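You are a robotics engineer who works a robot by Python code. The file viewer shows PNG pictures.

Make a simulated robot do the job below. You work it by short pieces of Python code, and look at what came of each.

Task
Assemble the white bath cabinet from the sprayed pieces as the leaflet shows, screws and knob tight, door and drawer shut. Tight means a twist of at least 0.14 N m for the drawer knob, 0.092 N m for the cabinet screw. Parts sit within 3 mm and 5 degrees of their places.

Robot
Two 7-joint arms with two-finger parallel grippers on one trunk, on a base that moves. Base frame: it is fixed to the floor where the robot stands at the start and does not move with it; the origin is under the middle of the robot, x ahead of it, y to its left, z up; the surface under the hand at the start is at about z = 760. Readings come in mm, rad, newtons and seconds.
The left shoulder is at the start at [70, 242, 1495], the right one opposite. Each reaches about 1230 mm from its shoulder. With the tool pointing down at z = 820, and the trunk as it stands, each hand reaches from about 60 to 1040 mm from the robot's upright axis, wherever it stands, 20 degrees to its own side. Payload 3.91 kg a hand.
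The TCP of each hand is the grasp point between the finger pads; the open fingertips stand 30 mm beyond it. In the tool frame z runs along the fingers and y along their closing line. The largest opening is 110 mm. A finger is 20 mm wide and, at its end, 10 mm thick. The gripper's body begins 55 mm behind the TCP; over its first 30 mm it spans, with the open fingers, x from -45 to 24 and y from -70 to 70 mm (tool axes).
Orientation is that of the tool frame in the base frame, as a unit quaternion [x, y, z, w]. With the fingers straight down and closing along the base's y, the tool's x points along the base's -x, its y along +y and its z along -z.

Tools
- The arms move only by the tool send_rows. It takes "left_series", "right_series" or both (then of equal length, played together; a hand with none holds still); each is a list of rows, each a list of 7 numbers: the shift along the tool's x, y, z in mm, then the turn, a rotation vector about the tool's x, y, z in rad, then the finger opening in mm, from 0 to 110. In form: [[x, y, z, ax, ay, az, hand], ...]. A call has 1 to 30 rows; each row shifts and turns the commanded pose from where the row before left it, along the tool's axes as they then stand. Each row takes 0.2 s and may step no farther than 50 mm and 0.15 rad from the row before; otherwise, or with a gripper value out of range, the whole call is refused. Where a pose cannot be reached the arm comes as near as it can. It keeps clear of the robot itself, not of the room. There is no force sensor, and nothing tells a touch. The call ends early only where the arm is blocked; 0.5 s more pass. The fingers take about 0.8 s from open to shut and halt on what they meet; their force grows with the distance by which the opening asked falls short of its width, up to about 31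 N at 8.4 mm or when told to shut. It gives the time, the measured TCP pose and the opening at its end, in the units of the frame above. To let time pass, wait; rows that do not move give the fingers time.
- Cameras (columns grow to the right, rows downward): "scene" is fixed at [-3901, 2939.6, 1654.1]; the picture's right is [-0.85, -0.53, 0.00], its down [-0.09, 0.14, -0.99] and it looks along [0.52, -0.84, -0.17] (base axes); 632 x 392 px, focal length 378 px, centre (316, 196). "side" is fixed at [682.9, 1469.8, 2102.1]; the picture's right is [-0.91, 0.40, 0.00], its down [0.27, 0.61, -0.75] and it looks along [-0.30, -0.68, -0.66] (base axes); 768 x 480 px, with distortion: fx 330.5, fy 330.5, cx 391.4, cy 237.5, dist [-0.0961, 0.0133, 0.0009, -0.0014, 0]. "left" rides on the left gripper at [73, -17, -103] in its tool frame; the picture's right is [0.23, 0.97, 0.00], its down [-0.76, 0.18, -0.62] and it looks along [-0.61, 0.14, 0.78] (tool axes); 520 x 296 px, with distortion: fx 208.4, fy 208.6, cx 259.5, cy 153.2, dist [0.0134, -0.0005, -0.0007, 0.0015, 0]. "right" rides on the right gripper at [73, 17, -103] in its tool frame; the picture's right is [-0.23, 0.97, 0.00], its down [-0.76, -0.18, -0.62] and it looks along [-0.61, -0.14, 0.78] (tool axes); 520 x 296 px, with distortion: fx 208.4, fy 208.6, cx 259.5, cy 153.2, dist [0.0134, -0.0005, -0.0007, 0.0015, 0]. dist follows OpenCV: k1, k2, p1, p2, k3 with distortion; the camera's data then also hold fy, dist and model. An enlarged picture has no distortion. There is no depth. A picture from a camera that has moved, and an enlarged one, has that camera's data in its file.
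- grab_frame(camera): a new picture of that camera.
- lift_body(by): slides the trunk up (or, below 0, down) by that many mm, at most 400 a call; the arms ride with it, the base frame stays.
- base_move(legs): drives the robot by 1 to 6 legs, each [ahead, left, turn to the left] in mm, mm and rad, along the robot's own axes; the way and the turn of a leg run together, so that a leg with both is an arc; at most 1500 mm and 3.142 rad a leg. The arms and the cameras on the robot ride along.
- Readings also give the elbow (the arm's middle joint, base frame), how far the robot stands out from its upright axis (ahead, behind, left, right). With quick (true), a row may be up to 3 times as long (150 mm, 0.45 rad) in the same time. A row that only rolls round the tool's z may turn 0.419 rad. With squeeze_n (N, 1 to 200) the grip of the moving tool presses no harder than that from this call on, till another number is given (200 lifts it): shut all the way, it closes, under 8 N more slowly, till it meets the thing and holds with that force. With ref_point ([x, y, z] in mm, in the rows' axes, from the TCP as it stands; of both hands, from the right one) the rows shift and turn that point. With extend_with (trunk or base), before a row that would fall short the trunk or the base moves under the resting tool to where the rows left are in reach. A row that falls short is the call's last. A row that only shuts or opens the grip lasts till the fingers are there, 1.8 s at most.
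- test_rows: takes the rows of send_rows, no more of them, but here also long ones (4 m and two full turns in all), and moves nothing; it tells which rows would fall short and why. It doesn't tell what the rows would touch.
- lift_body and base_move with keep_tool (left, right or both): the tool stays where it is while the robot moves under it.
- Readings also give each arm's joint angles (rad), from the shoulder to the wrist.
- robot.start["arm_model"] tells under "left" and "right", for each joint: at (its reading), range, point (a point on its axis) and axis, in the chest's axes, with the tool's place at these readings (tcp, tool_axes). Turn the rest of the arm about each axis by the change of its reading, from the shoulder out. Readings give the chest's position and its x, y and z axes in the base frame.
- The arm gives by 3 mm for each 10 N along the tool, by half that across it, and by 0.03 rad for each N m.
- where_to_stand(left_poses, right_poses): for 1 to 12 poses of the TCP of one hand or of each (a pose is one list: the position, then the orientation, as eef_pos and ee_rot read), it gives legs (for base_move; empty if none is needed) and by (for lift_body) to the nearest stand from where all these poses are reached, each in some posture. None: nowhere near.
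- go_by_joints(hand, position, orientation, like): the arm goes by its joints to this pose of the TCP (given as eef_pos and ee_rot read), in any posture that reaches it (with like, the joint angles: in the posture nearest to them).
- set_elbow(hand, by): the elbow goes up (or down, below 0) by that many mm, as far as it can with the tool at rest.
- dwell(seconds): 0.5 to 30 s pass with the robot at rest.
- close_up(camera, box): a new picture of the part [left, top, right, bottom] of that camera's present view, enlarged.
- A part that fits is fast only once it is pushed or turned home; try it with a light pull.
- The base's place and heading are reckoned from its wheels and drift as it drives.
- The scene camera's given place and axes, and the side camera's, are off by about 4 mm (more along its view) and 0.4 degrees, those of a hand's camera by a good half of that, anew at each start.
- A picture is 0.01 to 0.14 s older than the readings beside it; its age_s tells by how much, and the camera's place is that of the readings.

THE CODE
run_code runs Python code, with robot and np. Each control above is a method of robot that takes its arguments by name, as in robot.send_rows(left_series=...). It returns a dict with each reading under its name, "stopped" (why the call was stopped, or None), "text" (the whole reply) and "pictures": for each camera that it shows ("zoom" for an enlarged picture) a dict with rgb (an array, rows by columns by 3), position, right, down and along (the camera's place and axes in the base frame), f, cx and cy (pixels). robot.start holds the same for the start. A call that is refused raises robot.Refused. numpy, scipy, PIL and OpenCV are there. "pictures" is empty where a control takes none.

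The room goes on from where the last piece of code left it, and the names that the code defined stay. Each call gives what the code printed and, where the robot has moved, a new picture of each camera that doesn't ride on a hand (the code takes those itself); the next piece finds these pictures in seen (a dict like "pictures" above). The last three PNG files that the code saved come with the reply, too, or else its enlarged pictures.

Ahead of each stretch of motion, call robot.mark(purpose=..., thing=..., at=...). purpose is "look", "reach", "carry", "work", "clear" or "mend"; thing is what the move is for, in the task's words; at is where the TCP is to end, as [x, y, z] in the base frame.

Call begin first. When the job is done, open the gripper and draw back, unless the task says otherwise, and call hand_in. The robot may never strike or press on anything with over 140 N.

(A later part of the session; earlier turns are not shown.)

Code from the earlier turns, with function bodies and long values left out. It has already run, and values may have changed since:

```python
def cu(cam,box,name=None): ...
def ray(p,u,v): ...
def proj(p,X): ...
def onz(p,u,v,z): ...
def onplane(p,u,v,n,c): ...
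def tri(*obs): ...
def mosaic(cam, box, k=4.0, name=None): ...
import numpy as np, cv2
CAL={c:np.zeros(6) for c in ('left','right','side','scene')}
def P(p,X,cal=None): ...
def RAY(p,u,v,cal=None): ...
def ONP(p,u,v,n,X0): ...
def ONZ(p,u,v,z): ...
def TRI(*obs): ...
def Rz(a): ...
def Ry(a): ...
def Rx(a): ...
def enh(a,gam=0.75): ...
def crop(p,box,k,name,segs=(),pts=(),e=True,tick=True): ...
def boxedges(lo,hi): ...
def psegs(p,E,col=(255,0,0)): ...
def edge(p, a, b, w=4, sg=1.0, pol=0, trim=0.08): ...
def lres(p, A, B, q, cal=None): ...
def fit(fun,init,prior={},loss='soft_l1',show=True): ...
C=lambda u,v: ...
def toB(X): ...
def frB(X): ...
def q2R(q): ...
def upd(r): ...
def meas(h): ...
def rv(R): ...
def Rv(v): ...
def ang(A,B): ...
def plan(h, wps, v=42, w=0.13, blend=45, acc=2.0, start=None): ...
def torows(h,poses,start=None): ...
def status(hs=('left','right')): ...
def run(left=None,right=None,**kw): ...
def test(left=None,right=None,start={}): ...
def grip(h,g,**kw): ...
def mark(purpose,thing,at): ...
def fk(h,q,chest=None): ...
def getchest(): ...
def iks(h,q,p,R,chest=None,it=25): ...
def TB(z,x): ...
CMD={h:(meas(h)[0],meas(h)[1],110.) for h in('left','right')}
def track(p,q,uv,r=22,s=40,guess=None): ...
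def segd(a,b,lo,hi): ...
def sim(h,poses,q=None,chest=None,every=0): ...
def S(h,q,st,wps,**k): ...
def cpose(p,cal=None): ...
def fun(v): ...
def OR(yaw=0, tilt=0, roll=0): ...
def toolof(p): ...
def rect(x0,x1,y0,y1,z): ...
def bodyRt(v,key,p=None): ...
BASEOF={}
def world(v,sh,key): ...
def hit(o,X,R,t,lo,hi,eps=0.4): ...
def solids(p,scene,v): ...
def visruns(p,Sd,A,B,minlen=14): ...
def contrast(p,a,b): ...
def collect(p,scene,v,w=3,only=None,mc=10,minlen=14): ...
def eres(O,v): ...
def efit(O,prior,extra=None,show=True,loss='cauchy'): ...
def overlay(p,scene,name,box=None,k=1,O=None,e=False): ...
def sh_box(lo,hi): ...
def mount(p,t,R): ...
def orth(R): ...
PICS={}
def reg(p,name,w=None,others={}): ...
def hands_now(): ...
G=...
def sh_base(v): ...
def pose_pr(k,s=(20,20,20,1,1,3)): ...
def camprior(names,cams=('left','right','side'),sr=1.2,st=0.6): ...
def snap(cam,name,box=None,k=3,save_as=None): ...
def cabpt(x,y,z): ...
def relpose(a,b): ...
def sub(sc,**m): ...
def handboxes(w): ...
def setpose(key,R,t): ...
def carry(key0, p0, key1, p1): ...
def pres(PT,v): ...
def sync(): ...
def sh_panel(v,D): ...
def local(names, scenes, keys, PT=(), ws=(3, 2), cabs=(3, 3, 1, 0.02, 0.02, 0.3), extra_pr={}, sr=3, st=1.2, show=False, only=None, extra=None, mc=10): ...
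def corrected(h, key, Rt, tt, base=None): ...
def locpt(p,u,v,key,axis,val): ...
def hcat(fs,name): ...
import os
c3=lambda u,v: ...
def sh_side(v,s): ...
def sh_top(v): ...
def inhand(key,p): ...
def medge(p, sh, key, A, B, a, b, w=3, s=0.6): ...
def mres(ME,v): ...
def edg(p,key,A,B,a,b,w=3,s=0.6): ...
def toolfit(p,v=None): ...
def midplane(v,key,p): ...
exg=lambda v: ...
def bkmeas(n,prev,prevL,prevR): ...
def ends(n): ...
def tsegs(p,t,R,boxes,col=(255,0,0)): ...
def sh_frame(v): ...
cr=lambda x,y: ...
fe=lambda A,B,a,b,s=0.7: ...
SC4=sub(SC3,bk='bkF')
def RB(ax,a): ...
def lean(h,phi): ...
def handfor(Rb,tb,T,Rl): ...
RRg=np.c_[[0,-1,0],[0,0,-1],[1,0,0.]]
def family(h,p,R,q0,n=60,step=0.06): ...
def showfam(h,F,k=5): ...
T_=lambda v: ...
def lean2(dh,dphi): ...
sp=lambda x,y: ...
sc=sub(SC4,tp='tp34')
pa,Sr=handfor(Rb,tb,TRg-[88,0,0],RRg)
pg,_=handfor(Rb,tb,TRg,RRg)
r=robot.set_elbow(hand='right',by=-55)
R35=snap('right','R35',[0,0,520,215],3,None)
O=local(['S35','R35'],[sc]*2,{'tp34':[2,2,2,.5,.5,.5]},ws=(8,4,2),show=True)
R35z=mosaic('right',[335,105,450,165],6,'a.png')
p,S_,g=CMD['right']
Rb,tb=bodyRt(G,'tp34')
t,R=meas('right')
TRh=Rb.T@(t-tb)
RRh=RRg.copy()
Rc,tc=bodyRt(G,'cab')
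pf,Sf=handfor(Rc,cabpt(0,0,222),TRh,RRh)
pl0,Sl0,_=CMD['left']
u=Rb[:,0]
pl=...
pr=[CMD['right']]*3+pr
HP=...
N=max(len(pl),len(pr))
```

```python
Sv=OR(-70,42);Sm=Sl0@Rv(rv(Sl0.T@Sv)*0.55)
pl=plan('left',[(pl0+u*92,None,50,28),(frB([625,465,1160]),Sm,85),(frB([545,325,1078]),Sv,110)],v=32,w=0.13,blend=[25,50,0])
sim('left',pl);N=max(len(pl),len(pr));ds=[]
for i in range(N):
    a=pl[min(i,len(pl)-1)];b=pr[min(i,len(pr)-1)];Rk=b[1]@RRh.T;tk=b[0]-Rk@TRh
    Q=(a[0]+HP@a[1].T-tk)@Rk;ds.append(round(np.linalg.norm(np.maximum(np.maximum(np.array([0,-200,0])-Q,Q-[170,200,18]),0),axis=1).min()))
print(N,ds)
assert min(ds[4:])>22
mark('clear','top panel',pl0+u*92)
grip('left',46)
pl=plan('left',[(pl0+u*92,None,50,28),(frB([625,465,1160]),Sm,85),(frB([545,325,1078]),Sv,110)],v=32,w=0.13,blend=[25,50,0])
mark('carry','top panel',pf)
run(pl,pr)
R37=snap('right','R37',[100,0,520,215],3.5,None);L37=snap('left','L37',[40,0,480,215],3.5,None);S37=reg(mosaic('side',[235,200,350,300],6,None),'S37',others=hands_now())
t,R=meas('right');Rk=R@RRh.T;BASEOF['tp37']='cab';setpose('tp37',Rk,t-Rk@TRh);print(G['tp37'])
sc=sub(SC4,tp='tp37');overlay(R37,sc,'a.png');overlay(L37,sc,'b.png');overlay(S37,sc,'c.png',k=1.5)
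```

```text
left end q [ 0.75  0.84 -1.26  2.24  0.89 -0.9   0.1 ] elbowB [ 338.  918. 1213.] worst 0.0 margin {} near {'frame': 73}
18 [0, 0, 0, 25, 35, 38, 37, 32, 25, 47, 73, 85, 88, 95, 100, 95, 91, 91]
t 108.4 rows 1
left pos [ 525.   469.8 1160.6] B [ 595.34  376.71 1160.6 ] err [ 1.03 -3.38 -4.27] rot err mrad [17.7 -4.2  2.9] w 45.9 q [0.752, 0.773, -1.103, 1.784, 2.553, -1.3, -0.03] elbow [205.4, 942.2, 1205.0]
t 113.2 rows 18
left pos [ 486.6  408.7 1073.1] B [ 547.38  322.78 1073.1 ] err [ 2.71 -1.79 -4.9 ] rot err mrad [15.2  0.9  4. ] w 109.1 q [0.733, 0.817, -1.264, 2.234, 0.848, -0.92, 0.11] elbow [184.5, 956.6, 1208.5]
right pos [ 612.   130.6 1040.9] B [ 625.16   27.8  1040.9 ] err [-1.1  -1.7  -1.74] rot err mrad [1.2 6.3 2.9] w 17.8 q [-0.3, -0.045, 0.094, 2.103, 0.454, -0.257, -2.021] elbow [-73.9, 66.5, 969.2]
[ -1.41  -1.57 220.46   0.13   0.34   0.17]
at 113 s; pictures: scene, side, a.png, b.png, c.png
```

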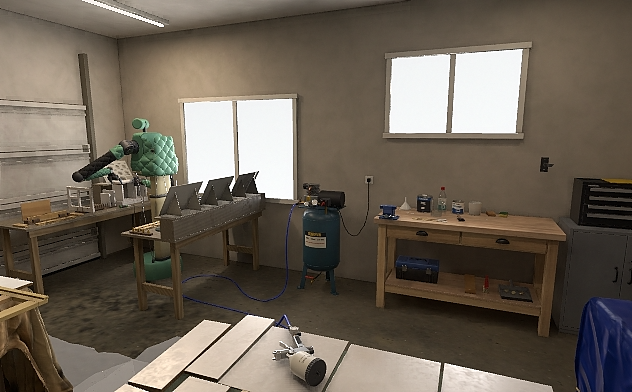

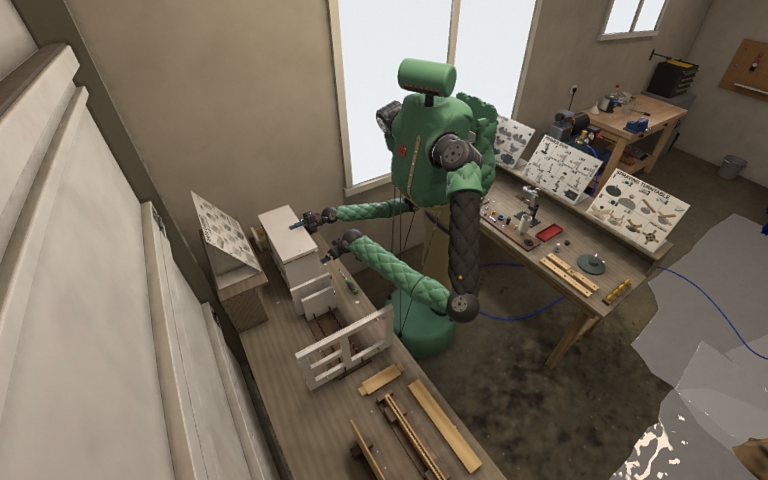

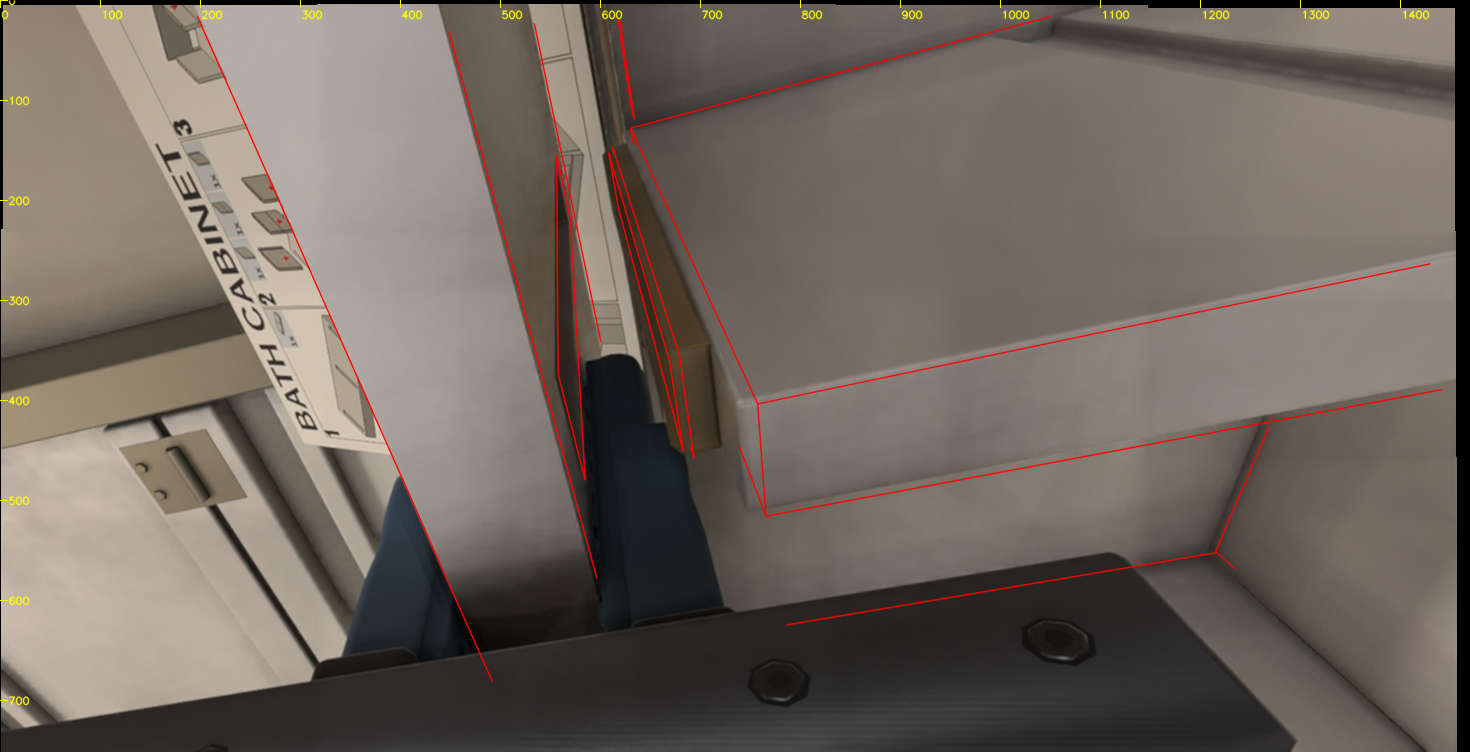

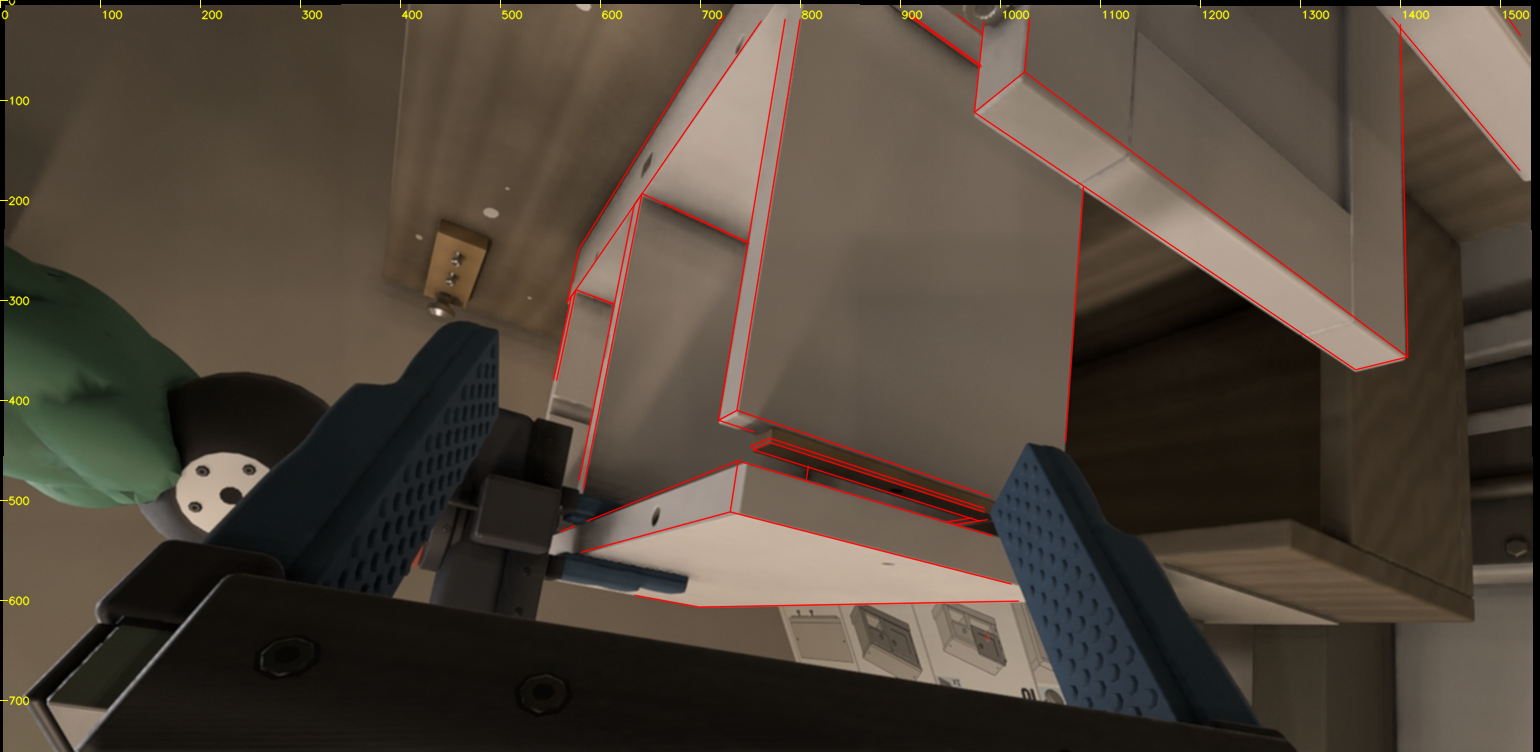

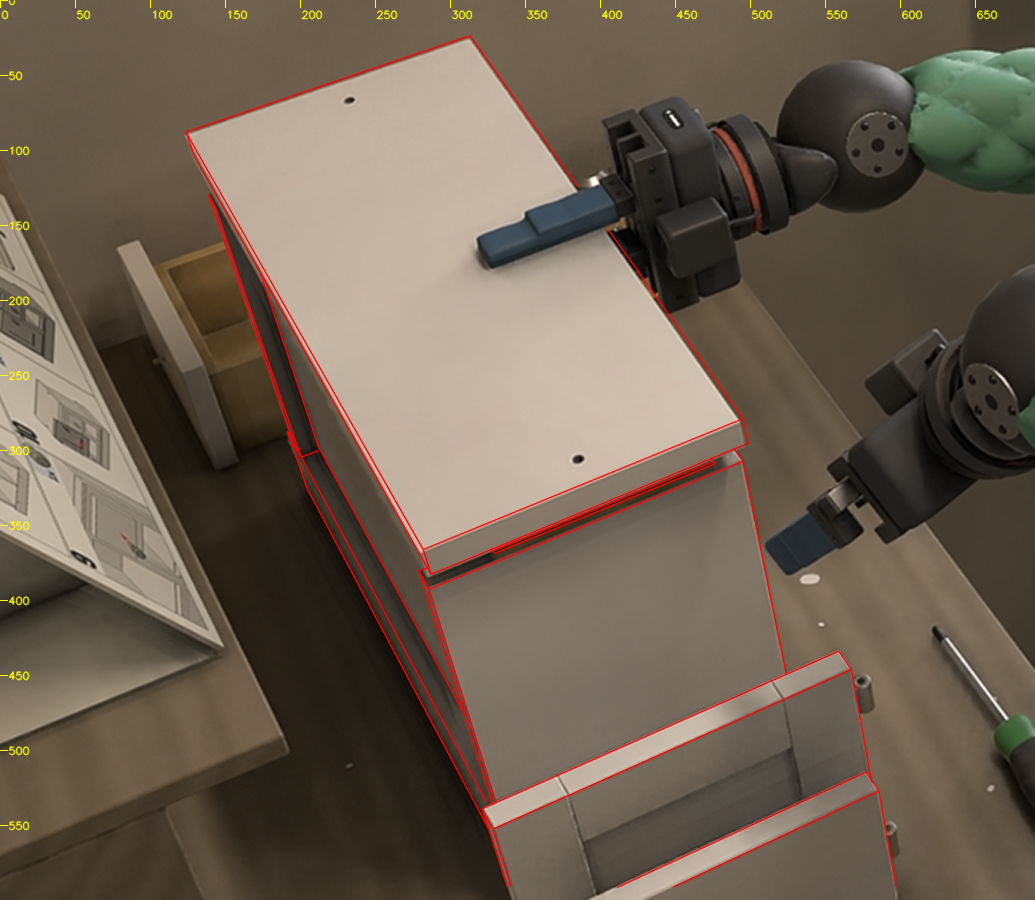

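```python
PT=[(R37,'dvF',[0,-7.4,199.8],(737,401),1.5),(R37,'dvF',[0,7.4,199.8],(742,510),1.5),(R37,'dvF',[14.7,-7.4,199.8],(708,343),1.5),(R37,'dvF',[14.7,7.4,199.8],(721,446),1.5),(R37,'cab',[151.7,172.5,0],(1208,553),2)]
efit([],{'dp_R37':(0,[3]*3+[2.5]*3)},lambda v:pres(PT,v));sync()
local(['R37','L37','S37'],[sc]*3,{},ws=(5,3),only=['cab','lsF','dvF','rsF','do','sh'],st=2.5,show=True)
O=local(['R37','L37','S37'],[sc]*3,{'tp37':[2,2,2,.5,.5,.5],'lsF':[.4,.3,.05,.1,.03,.15],'dvF':[.4,.3,.05,.1,.03,.15],'rsF':[.4,.3,.05,.1,.03,.15]},ws=(6,3,2),st=2.5,show=True,mc=8)
overlay(R37,sc,'a.png',box=[380,0,900,620],k=1.7,O=O);overlay(L37,sc,'b.png',box=[520,330,1100,630],k=2.5,O=O);overlay(S37,sc,'c.png',box=[100,0,540,420],k=2.4,O=O)
```

```text
dp_R37 [-0.3, -1.34, -2.06, -1.62, -0.13, -2.26] +- [2.11, 2.69, 2.76, 0.83, 0.66, 0.23]
rms 0.9 max 2.83
dp_R37 [0.35, -1.92, -6.72, -1.69, 0.25, -2.5] +- [1.4, 1.07, 1.31, 0.24, 0.33, 0.17]
dp_L37 [0.33, 0.91, -0.67, -0.34, 0.6, -0.26] +- [0.51, 0.85, 0.45, 0.22, 0.14, 0.22]
dp_S37 [0.16, -0.04, 0.01, 0.0, 0.05, -0.46] +- [0.41, 0.43, 0.38, 0.61, 0.77, 0.83]
rms 1.9 max 8.03
tp37 [-0.14, 0.56, 219.55, 0.29, 0.54, -0.14] +- [0.22, 0.32, 0.12, 0.04, 0.05, 0.07]
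lsF [-0.17, 180.06, -0.01, 0.0, 0.01, -0.04] +- [0.17, 0.26, 0.05, 0.09, 0.03, 0.1]
dvF [-0.08, -20.19, -0.0, 0.13, 0.09, 0.46] +- [0.21, 0.26, 0.05, 0.08, 0.04, 0.14]
rsF [-0.27, -180.05, -0.01, 0.06, -0.01, 0.04] +- [0.28, 0.29, 0.05, 0.1, 0.03, 0.15]
dp_R37 [1.22, 1.38, 1.3, -1.01, -0.8, -2.07] +- [1.1, 0.71, 1.83, 0.33, 0.39, 0.11]
dp_L37 [0.87, 1.84, -0.7, -0.0, 0.47, -0.16] +- [0.51, 0.74, 0.49, 0.2, 0.15, 0.21]
dp_S37 [0.21, -0.14, -0.25, 0.2, 0.05, -0.35] +- [0.4, 0.43, 0.4, 0.62, 0.7, 0.79]
rms 1.52 max 7.33
at 113 s; pictures: a.png, b.png, c.png
```

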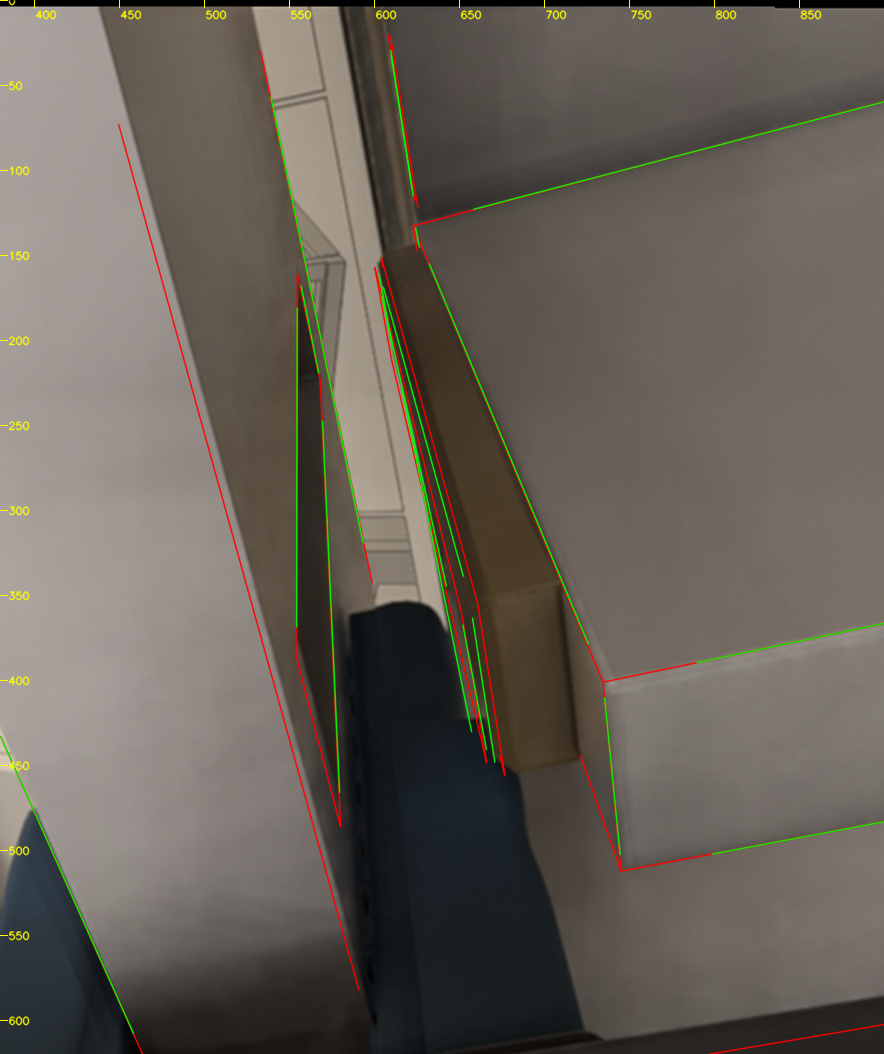

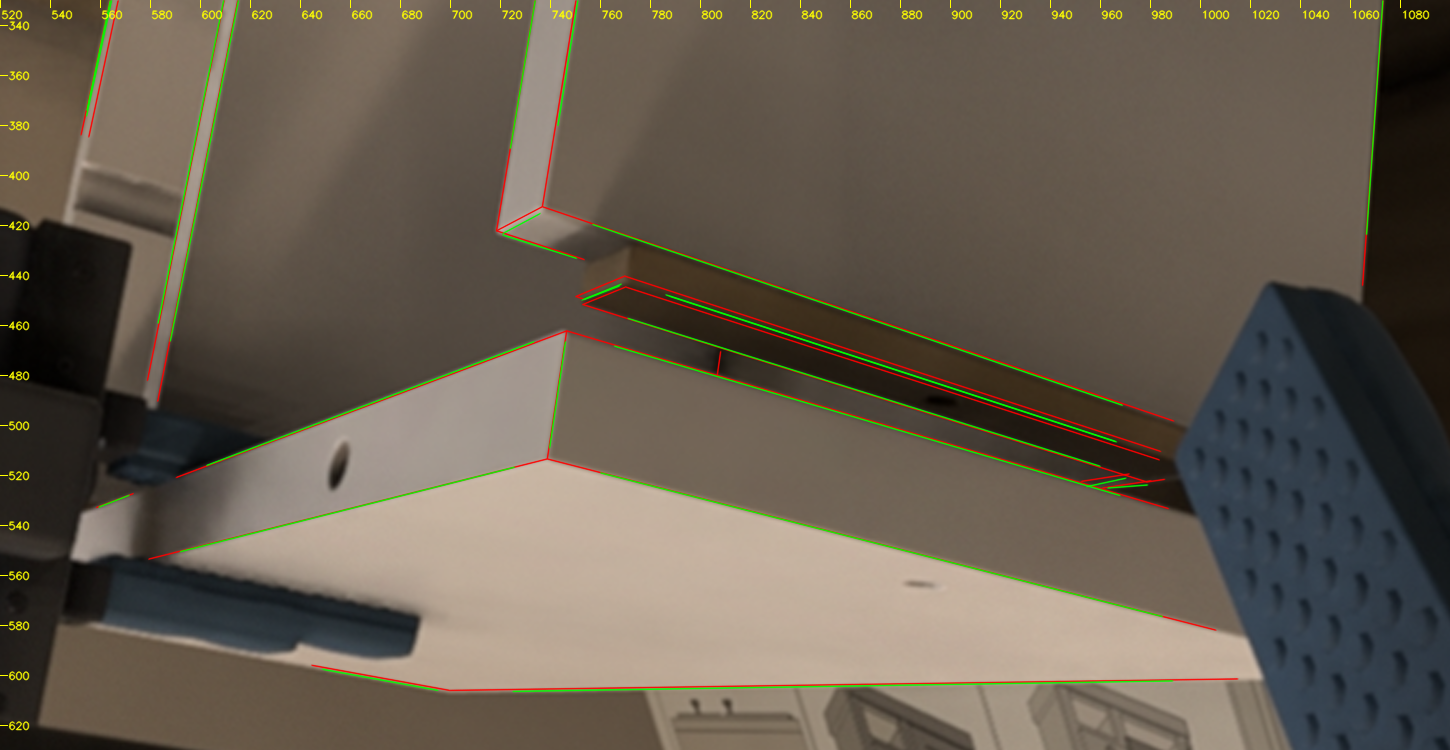

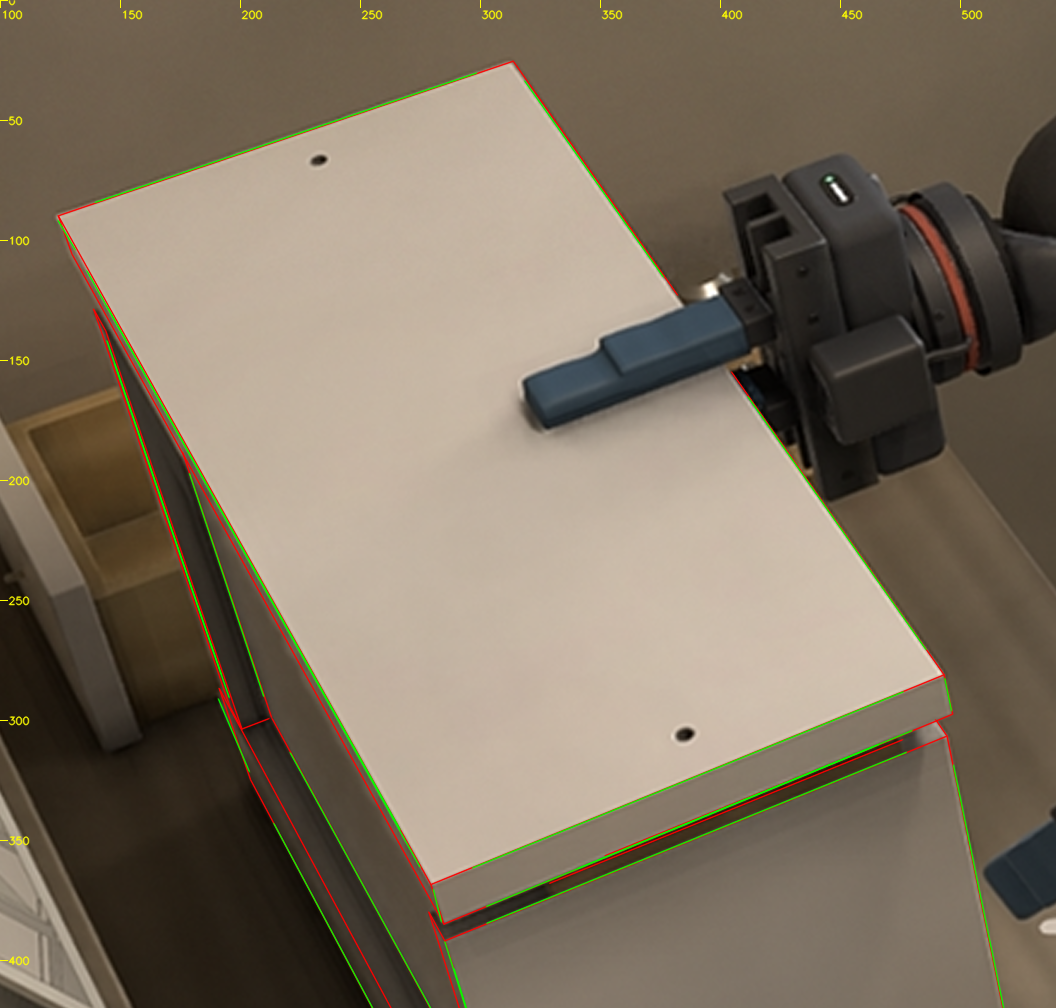

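```python
hcat([crop(R37,[530,120,650,250],5.5,None),crop(R37,[530,330,750,520],4,None)],'a.png')
```

```text
at 113 s; pictures: a.png
```

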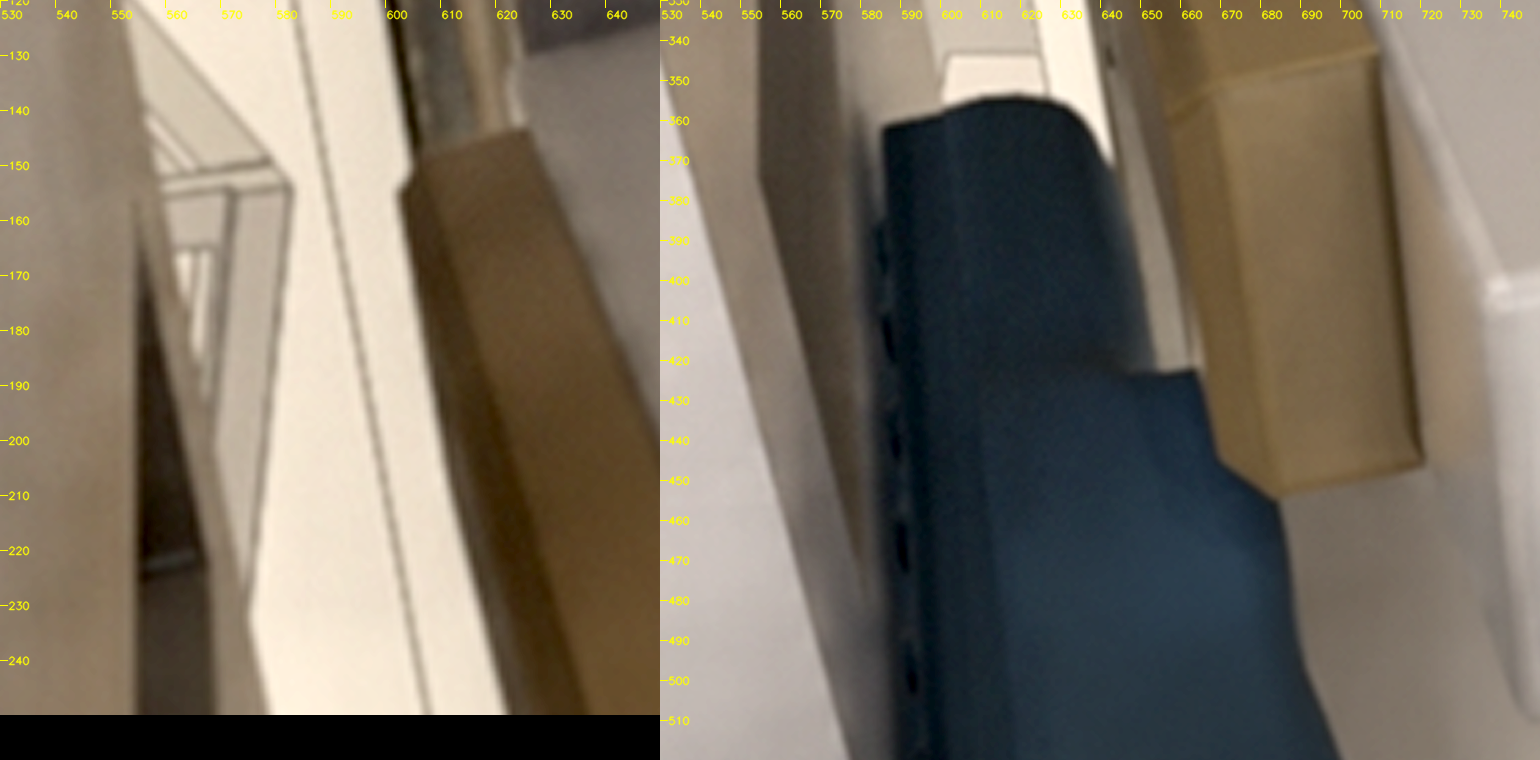

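```python
def recal(cam,names):
    tr={n:cpose(p,G) for n,p in PICS.items() if p['cam']==cam}
    def dps(c,n):
        p=PICS[n];o,R=cpose(p,{cam:c,'drift':G['drift'],'dp_'+n:np.zeros(6)});o1,R1=tr[n]
        return np.r_[rv(R1@R.T)*1e3,o1-o]
    u=fit(lambda v:[dps(v['c'],n)/[2,2,2,.7,.7,.7] for n in names],{'c':np.array(G[cam])},{'c':(0,[4]*3+[2.5]*3)})
    G[cam]=CAL[cam]=u['c']
    for n in tr: G['dp_'+n]=dps(u['c'],n)
    sync()
    for n in names: print(n,G['dp_'+n])
recal('right',['R2','R5','R11','R15','R19','R23','R34','R35','R37'])
G['tT']=17.9
PT=[(R37,'dvF',[14.8,-7.45,199.8],(709,343),1.5),(R37,'dvF',[14.8,7.45,199.8],(721,446),1.5),(R37,'dvF',[14.8,-7.45,205.4],(668.5,353),1.5),(R37,'dvF',[14.8,7.45,205.4],(684,454),1.5),
    (R37,'dvF',[134.6,-7.45,199.8],(625.5,143),1),(R37,'dvF',[134.6,-7.45,205.4],(605,147),1),
    (R37,'tp37',[14.4,-27.85,0],(554.5,374),1.5),(R37,'tp37',[135.1,-12.25,0],(566.5,220),1),(R37,'tp37',[135.1,-27.85,0],(555,157),2.5)]
ME=[edg(R37,'tp37',[0,-100,0],[0,100,0],(440,10),(575,510),w=4,s=1.5)]
O=local(['R37','L37','S37'],[sc]*3,{'tp37':[2,2,2,.5,.5,.5],'dvF':[.4,.3,.05,.1,.03,.15]},PT,ws=(3,2),st=1,show=True,mc=8,extra=lambda v:mres(ME,v))
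print(np.array(pres(PT,G)).round(1).tolist())
def topoff(key):
    Rt,tt=bodyRt(G,key)
    for k,y in(('lsF',180),('dvF',-20.05),('rsF',-180)):
        Rk,tk=bodyRt(G,k);print(k,[(Rk.T@(tt+Rt@[x,y,0]-tk)-[x-0.25,0,207]).round(2).tolist() for x in(15,134.5)])
topoff('tp37')
```

```text
c [-1.18, 1.92, 1.06, 1.54, -0.9, 1.77] +- [0.7, 0.71, 0.73, 0.28, 0.25, 0.26]
rms 0.91 max 3.46
R2 [-0.83  0.76  2.67  0.51  1.16 -0.09]
R5 [ 1.22  0.1   0.8   0.06 -0.39  0.1 ]
R11 [ 1.32 -0.35 -0.61  0.95 -0.21 -0.04]
R15 [ 2.45 -0.88 -0.77  0.87  0.25 -0.51]
R19 [-2.12  0.59 -0.65 -0.76 -0.46 -0.49]
R23 [-1.92  0.32 -0.46 -0.59 -0.57 -0.5 ]
R34 [-1.14 -1.67  0.07  0.27  0.54  0.31]
R35 [ 2.57  2.44 -3.03 -0.42 -0.13 -2.42]
R37 [ 1.15  1.46  2.08 -0.93 -0.4  -1.61]
tp37 [0.34, -0.07, 219.11, 0.31, 0.47, -0.06] +- [0.18, 0.27, 0.08, 0.04, 0.04, 0.05]
dvF [-0.16, -19.91, -0.0, 0.09, 0.09, 0.4] +- [0.19, 0.29, 0.05, 0.06, 0.03, 0.09]
dp_R37 [-0.81, 1.95, 0.34, -0.87, 0.45, -1.54] +- [0.85, 0.64, 1.29, 0.24, 0.3, 0.11]
dp_L37 [0.98, 1.58, -0.69, -0.08, 0.47, -0.16] +- [0.48, 0.7, 0.45, 0.18, 0.14, 0.19]
dp_S37 [0.18, 0.03, -0.07, 0.3, 0.09, -0.29] +- [0.39, 0.42, 0.37, 0.6, 0.68, 0.77]
rms 1.36 max 4.58
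[[0.5, -0.7], [0.2, 0.0], [-3.5, -0.6], [-3.3, 0.4], [1.4, 1.2], [-0.2, 3.0], [-0.2, 0.4], [1.2, 0.1], [-0.3, -0.1]]
lsF [[0.93, -0.12, 12.97], [0.92, -0.16, 12.0]]
dvF [[0.4, -0.01, 11.9], [0.39, -0.98, 11.1]]
rsF [[0.69, 0.19, 11.02], [0.69, -0.02, 10.02]]
at 113 s; pictures: none, as the robot has not moved
```

```python
Rc,tc=bodyRt(G,'cab')
p1,S1=corrected('right','tp37',Rc,cabpt(-0.45,0.1,209.6));print(toB(p1-CMD['right'][0]),np.degrees(rv(S1@CMD['right'][1].T)))
run(right=plan('right',[(p1,S1,None,5)],w=0.4))
def topmeas(n,prev,Rp,Lp,Sp,ws=(5,3,2)):
    Rn=snap('right','R%d'%n,[100,0,520,215],3.5,None);Ln=snap('left','L%d'%n,[40,0,480,215],3.5,None);Sn=reg(mosaic('side',[235,200,350,300],6,None),'S%d'%n,others=hands_now())
    k='tp%d'%n;BASEOF[k]='cab';G[k]=G[prev].copy()
    for a,b in((Rn,Rp),(Ln,Lp),(Sn,Sp)): G['dp_'+a['id']]=G['dp_'+b['id']].copy()
    sync();carry(prev,Rp,k,Rn);sc=sub(SC4,tp=k)
    local([Ln['id'],Sn['id']],[sc]*2,{},ws=(5,2),only=['cab','lsF','dvF','rsF','do','sh'])
    local([Ln['id'],Sn['id']],[sc]*2,{k:[2,2,2,.5,.5,.5]},ws=ws,mc=8);print(G[k])
    # right camera rides with the top
    o0,R0=cpose(Rp,G);Ra,ta=bodyRt(G,prev);Rb,tb=bodyRt(G,k);o1=tb+Rb@Ra.T@(o0-ta);R1=Rb@Ra.T@R0
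    o,R=cpose(Rn,{**G,'dp_'+Rn['id']:np.zeros(6)});G['dp_'+Rn['id']]=np.r_[rv(R1@R.T)*1e3,o1-o];sync()
    overlay(Rn,sc,'a.png',box=[380,0,900,620],k=1.7);overlay(Ln,sc,'b.png',box=[520,330,1100,630],k=2.5);overlay(Sn,sc,'c.png',box=[100,0,540,420],k=2)
    topoff(k);return Rn,Ln,Sn
R38,L38,S38=topmeas(38,'tp37',R37,L37,S37)
```

```text
[-0.9   0.27 -9.25] [-0.23 -0.52  0.06]
t 114.1 rows 3
right pos [ 610.2  131.6 1033.9] B [ 623.55   29.08 1033.9 ] err [-1.98 -0.82  0.51] rot err mrad [2.8 8.1 0.7] w 17.8 q [-0.305, -0.031, 0.084, 2.086, 0.457, -0.225, -2.021] elbow [-75.1, 62.8, 971.2]
[ -0.15   0.04 210.96  -0.07  -0.03  -0.11]
lsF [[0.58, -0.02, 3.75], [0.58, -0.16, 3.83]]
dvF [[-0.1, 0.09, 4.02], [-0.11, -0.99, 4.26]]
rsF [[0.05, 0.29, 4.21], [0.05, -0.03, 4.25]]
at 114 s; pictures: scene, side, a.png, b.png, c.png
```

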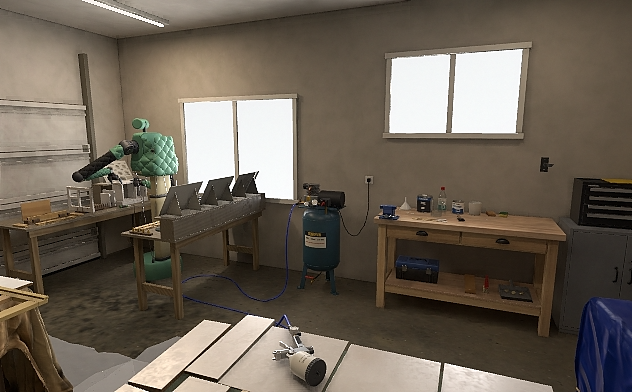

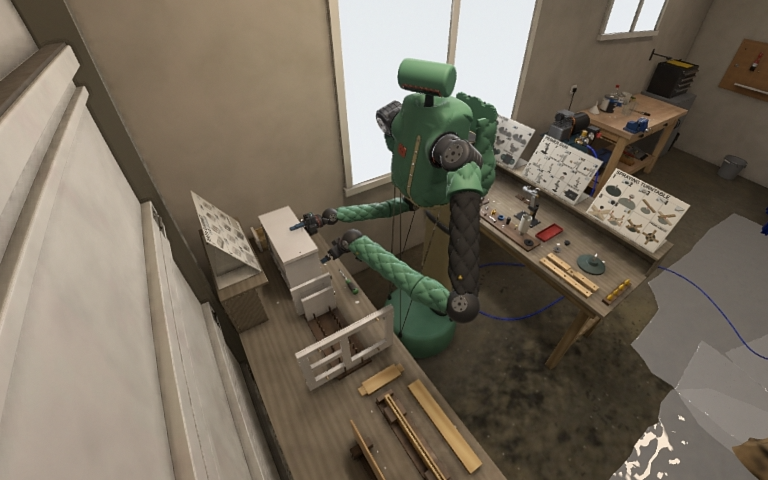

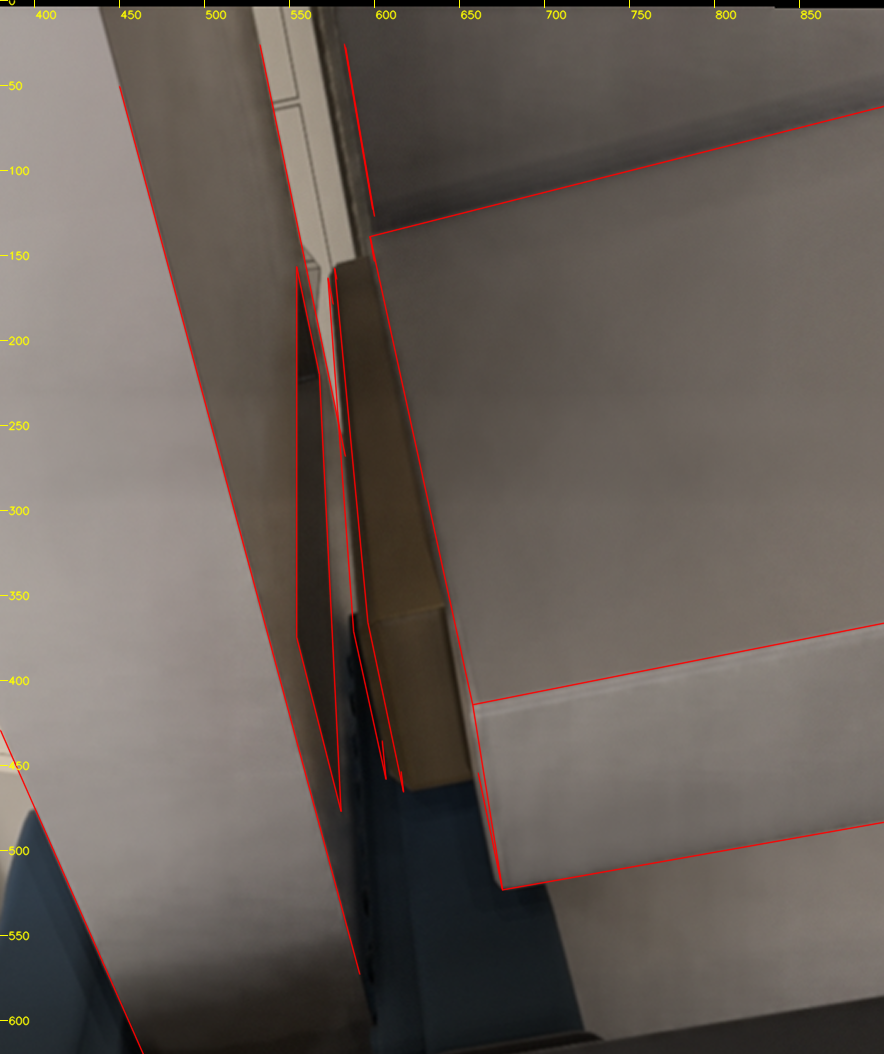

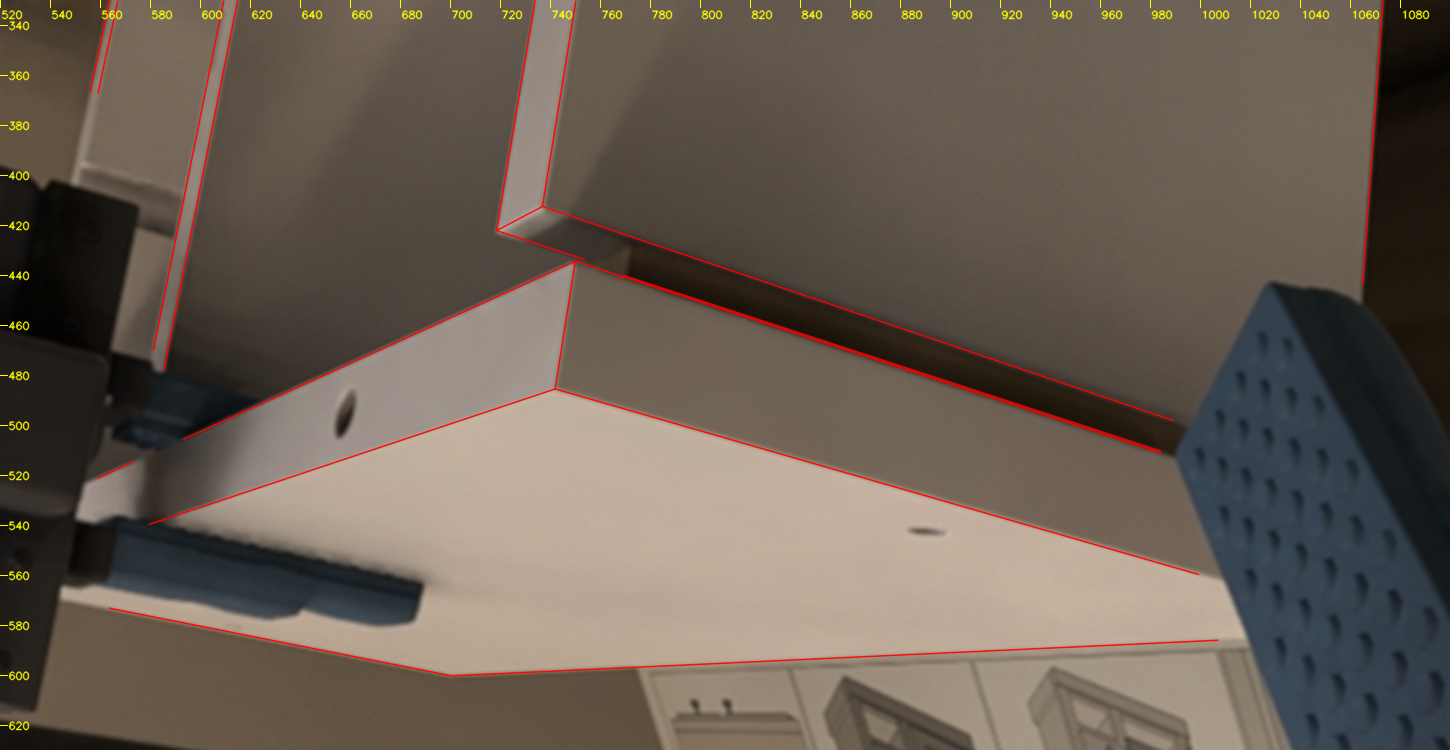

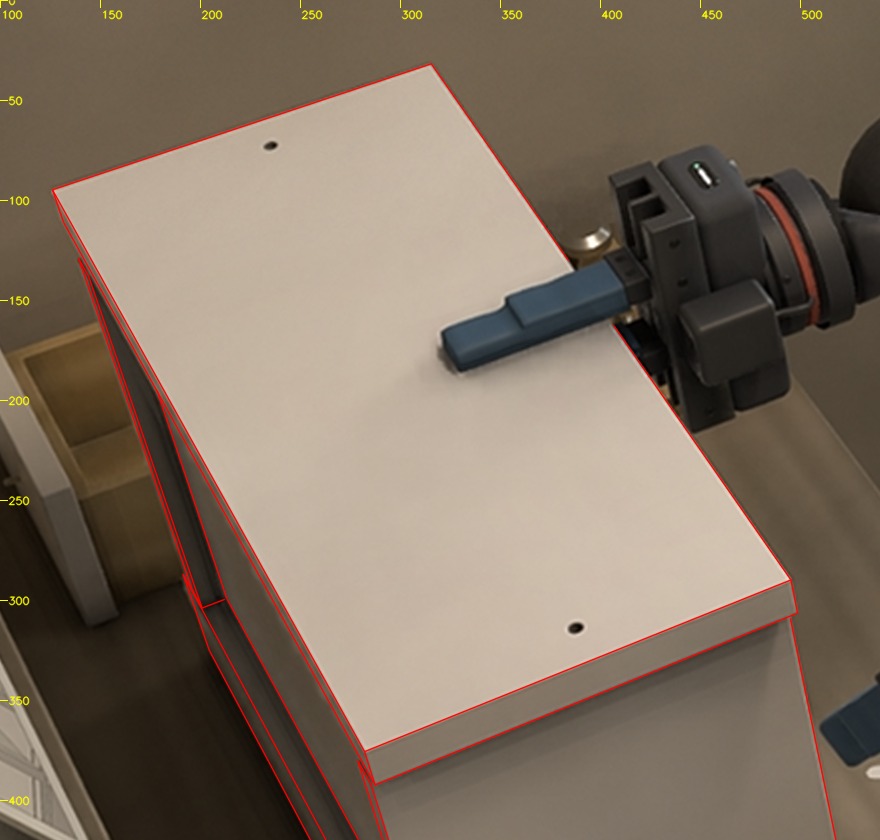

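```python
p,S_,g=CMD['right'];mark('work','top panel',p-[0,0,11])
run(right=plan('right',[(p+frB([-0.1,0.15,-7.5]),None,None,3)]))
R39,L39,S39=topmeas(39,'tp38',R38,L38,S38);os.remove('c.png')
```

```text
t 115.1 rows 3
right pos [ 612.2  132.1 1025.6] B [ 625.61   29.25 1025.6 ] err [ 0.15 -0.45 -0.29] rot err mrad [1.8 7.  1.8] w 17.8 q [-0.307, -0.023, 0.077, 2.073, 0.459, -0.208, -2.019] elbow [-75.3, 54.1, 968.6]
[ -0.11   0.96 204.08  -0.1   -0.04   0.  ]
lsF [[0.28, 0.93, -3.22], [0.28, 1.02, -3.11]]
dvF [[0.0, 1.02, -2.85], [-0.0, 0.19, -2.59]]
rsF [[0.45, 1.23, -2.58], [0.45, 1.15, -2.52]]
at 115 s; pictures: scene, side, a.png, b.png
```

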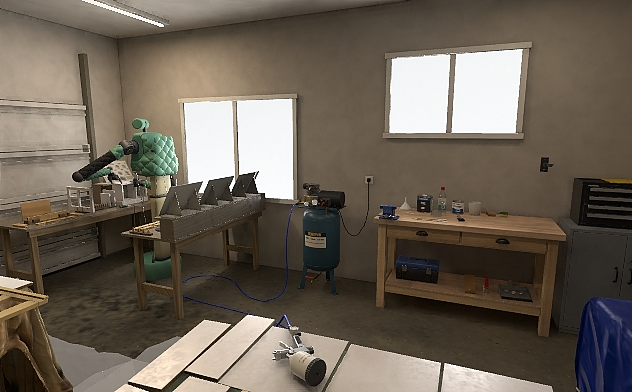

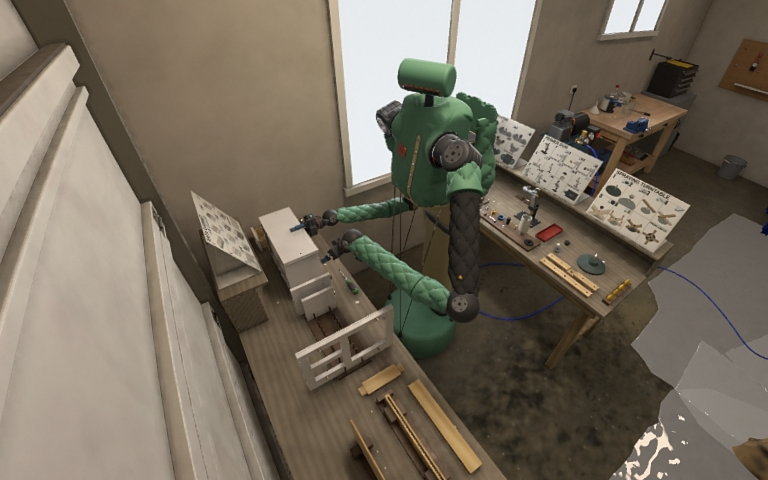

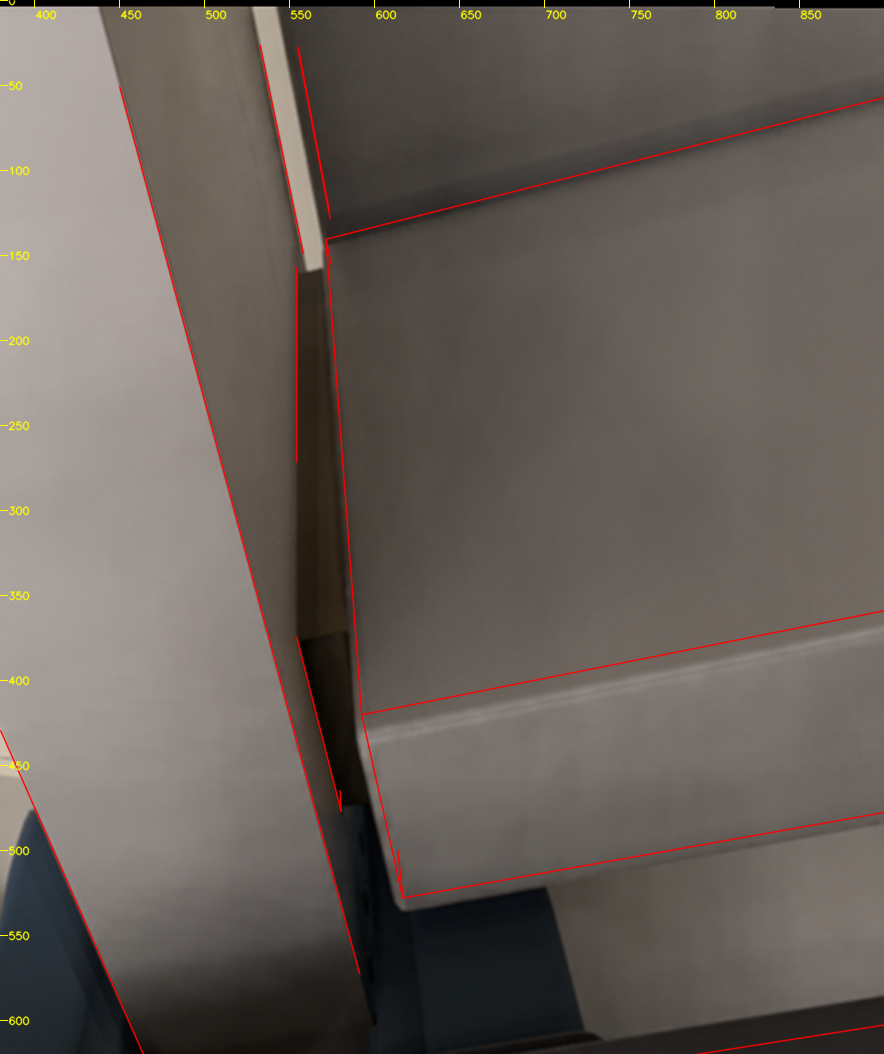

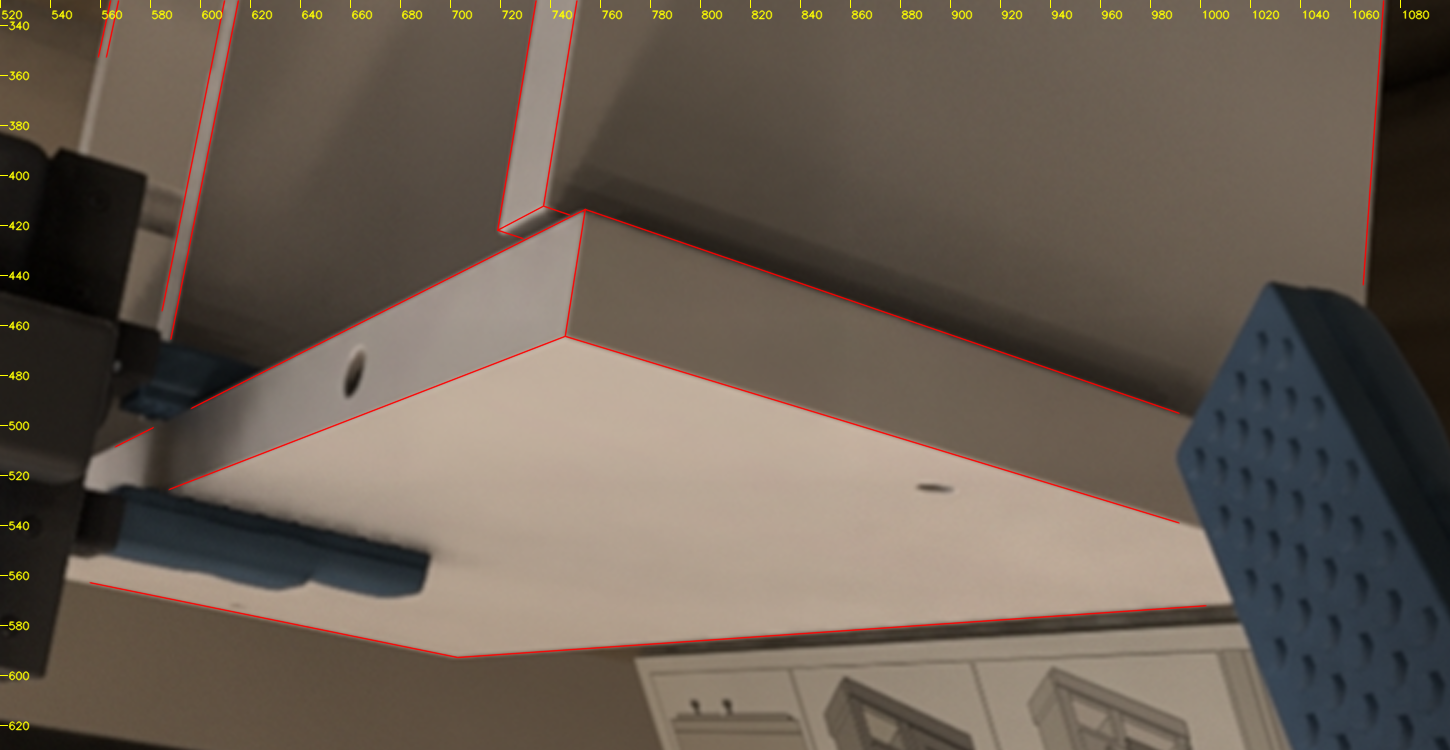

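```python
p,S_,g=CMD['right']
run(right=plan('right',[(p+frB([0,-0.7,-6.5]),None,None,3)]))
R40,L40,S40=topmeas(40,'tp39',R39,L39,S39);os.remove('c.png')
```

```text
t 116.0 rows 3
right pos [ 612.4  132.  1022. ] B [ 625.79   29.11 1022.  ] err [0.23 0.14 2.61] rot err mrad [4.7 8.3 0.9] w 17.8 q [-0.307, -0.019, 0.077, 2.065, 0.459, -0.199, -2.016] elbow [-76.8, 53.6, 971.0]
[  0.14   0.08 200.67   0.02  -0.05  -0.09]
lsF [[0.82, 0.02, -6.25], [0.82, -0.09, -6.13]]
dvF [[0.21, 0.11, -6.3], [0.2, -0.93, -6.03]]
rsF [[0.39, 0.31, -6.37], [0.39, 0.04, -6.28]]
at 116 s; pictures: scene, side, a.png, b.png
```

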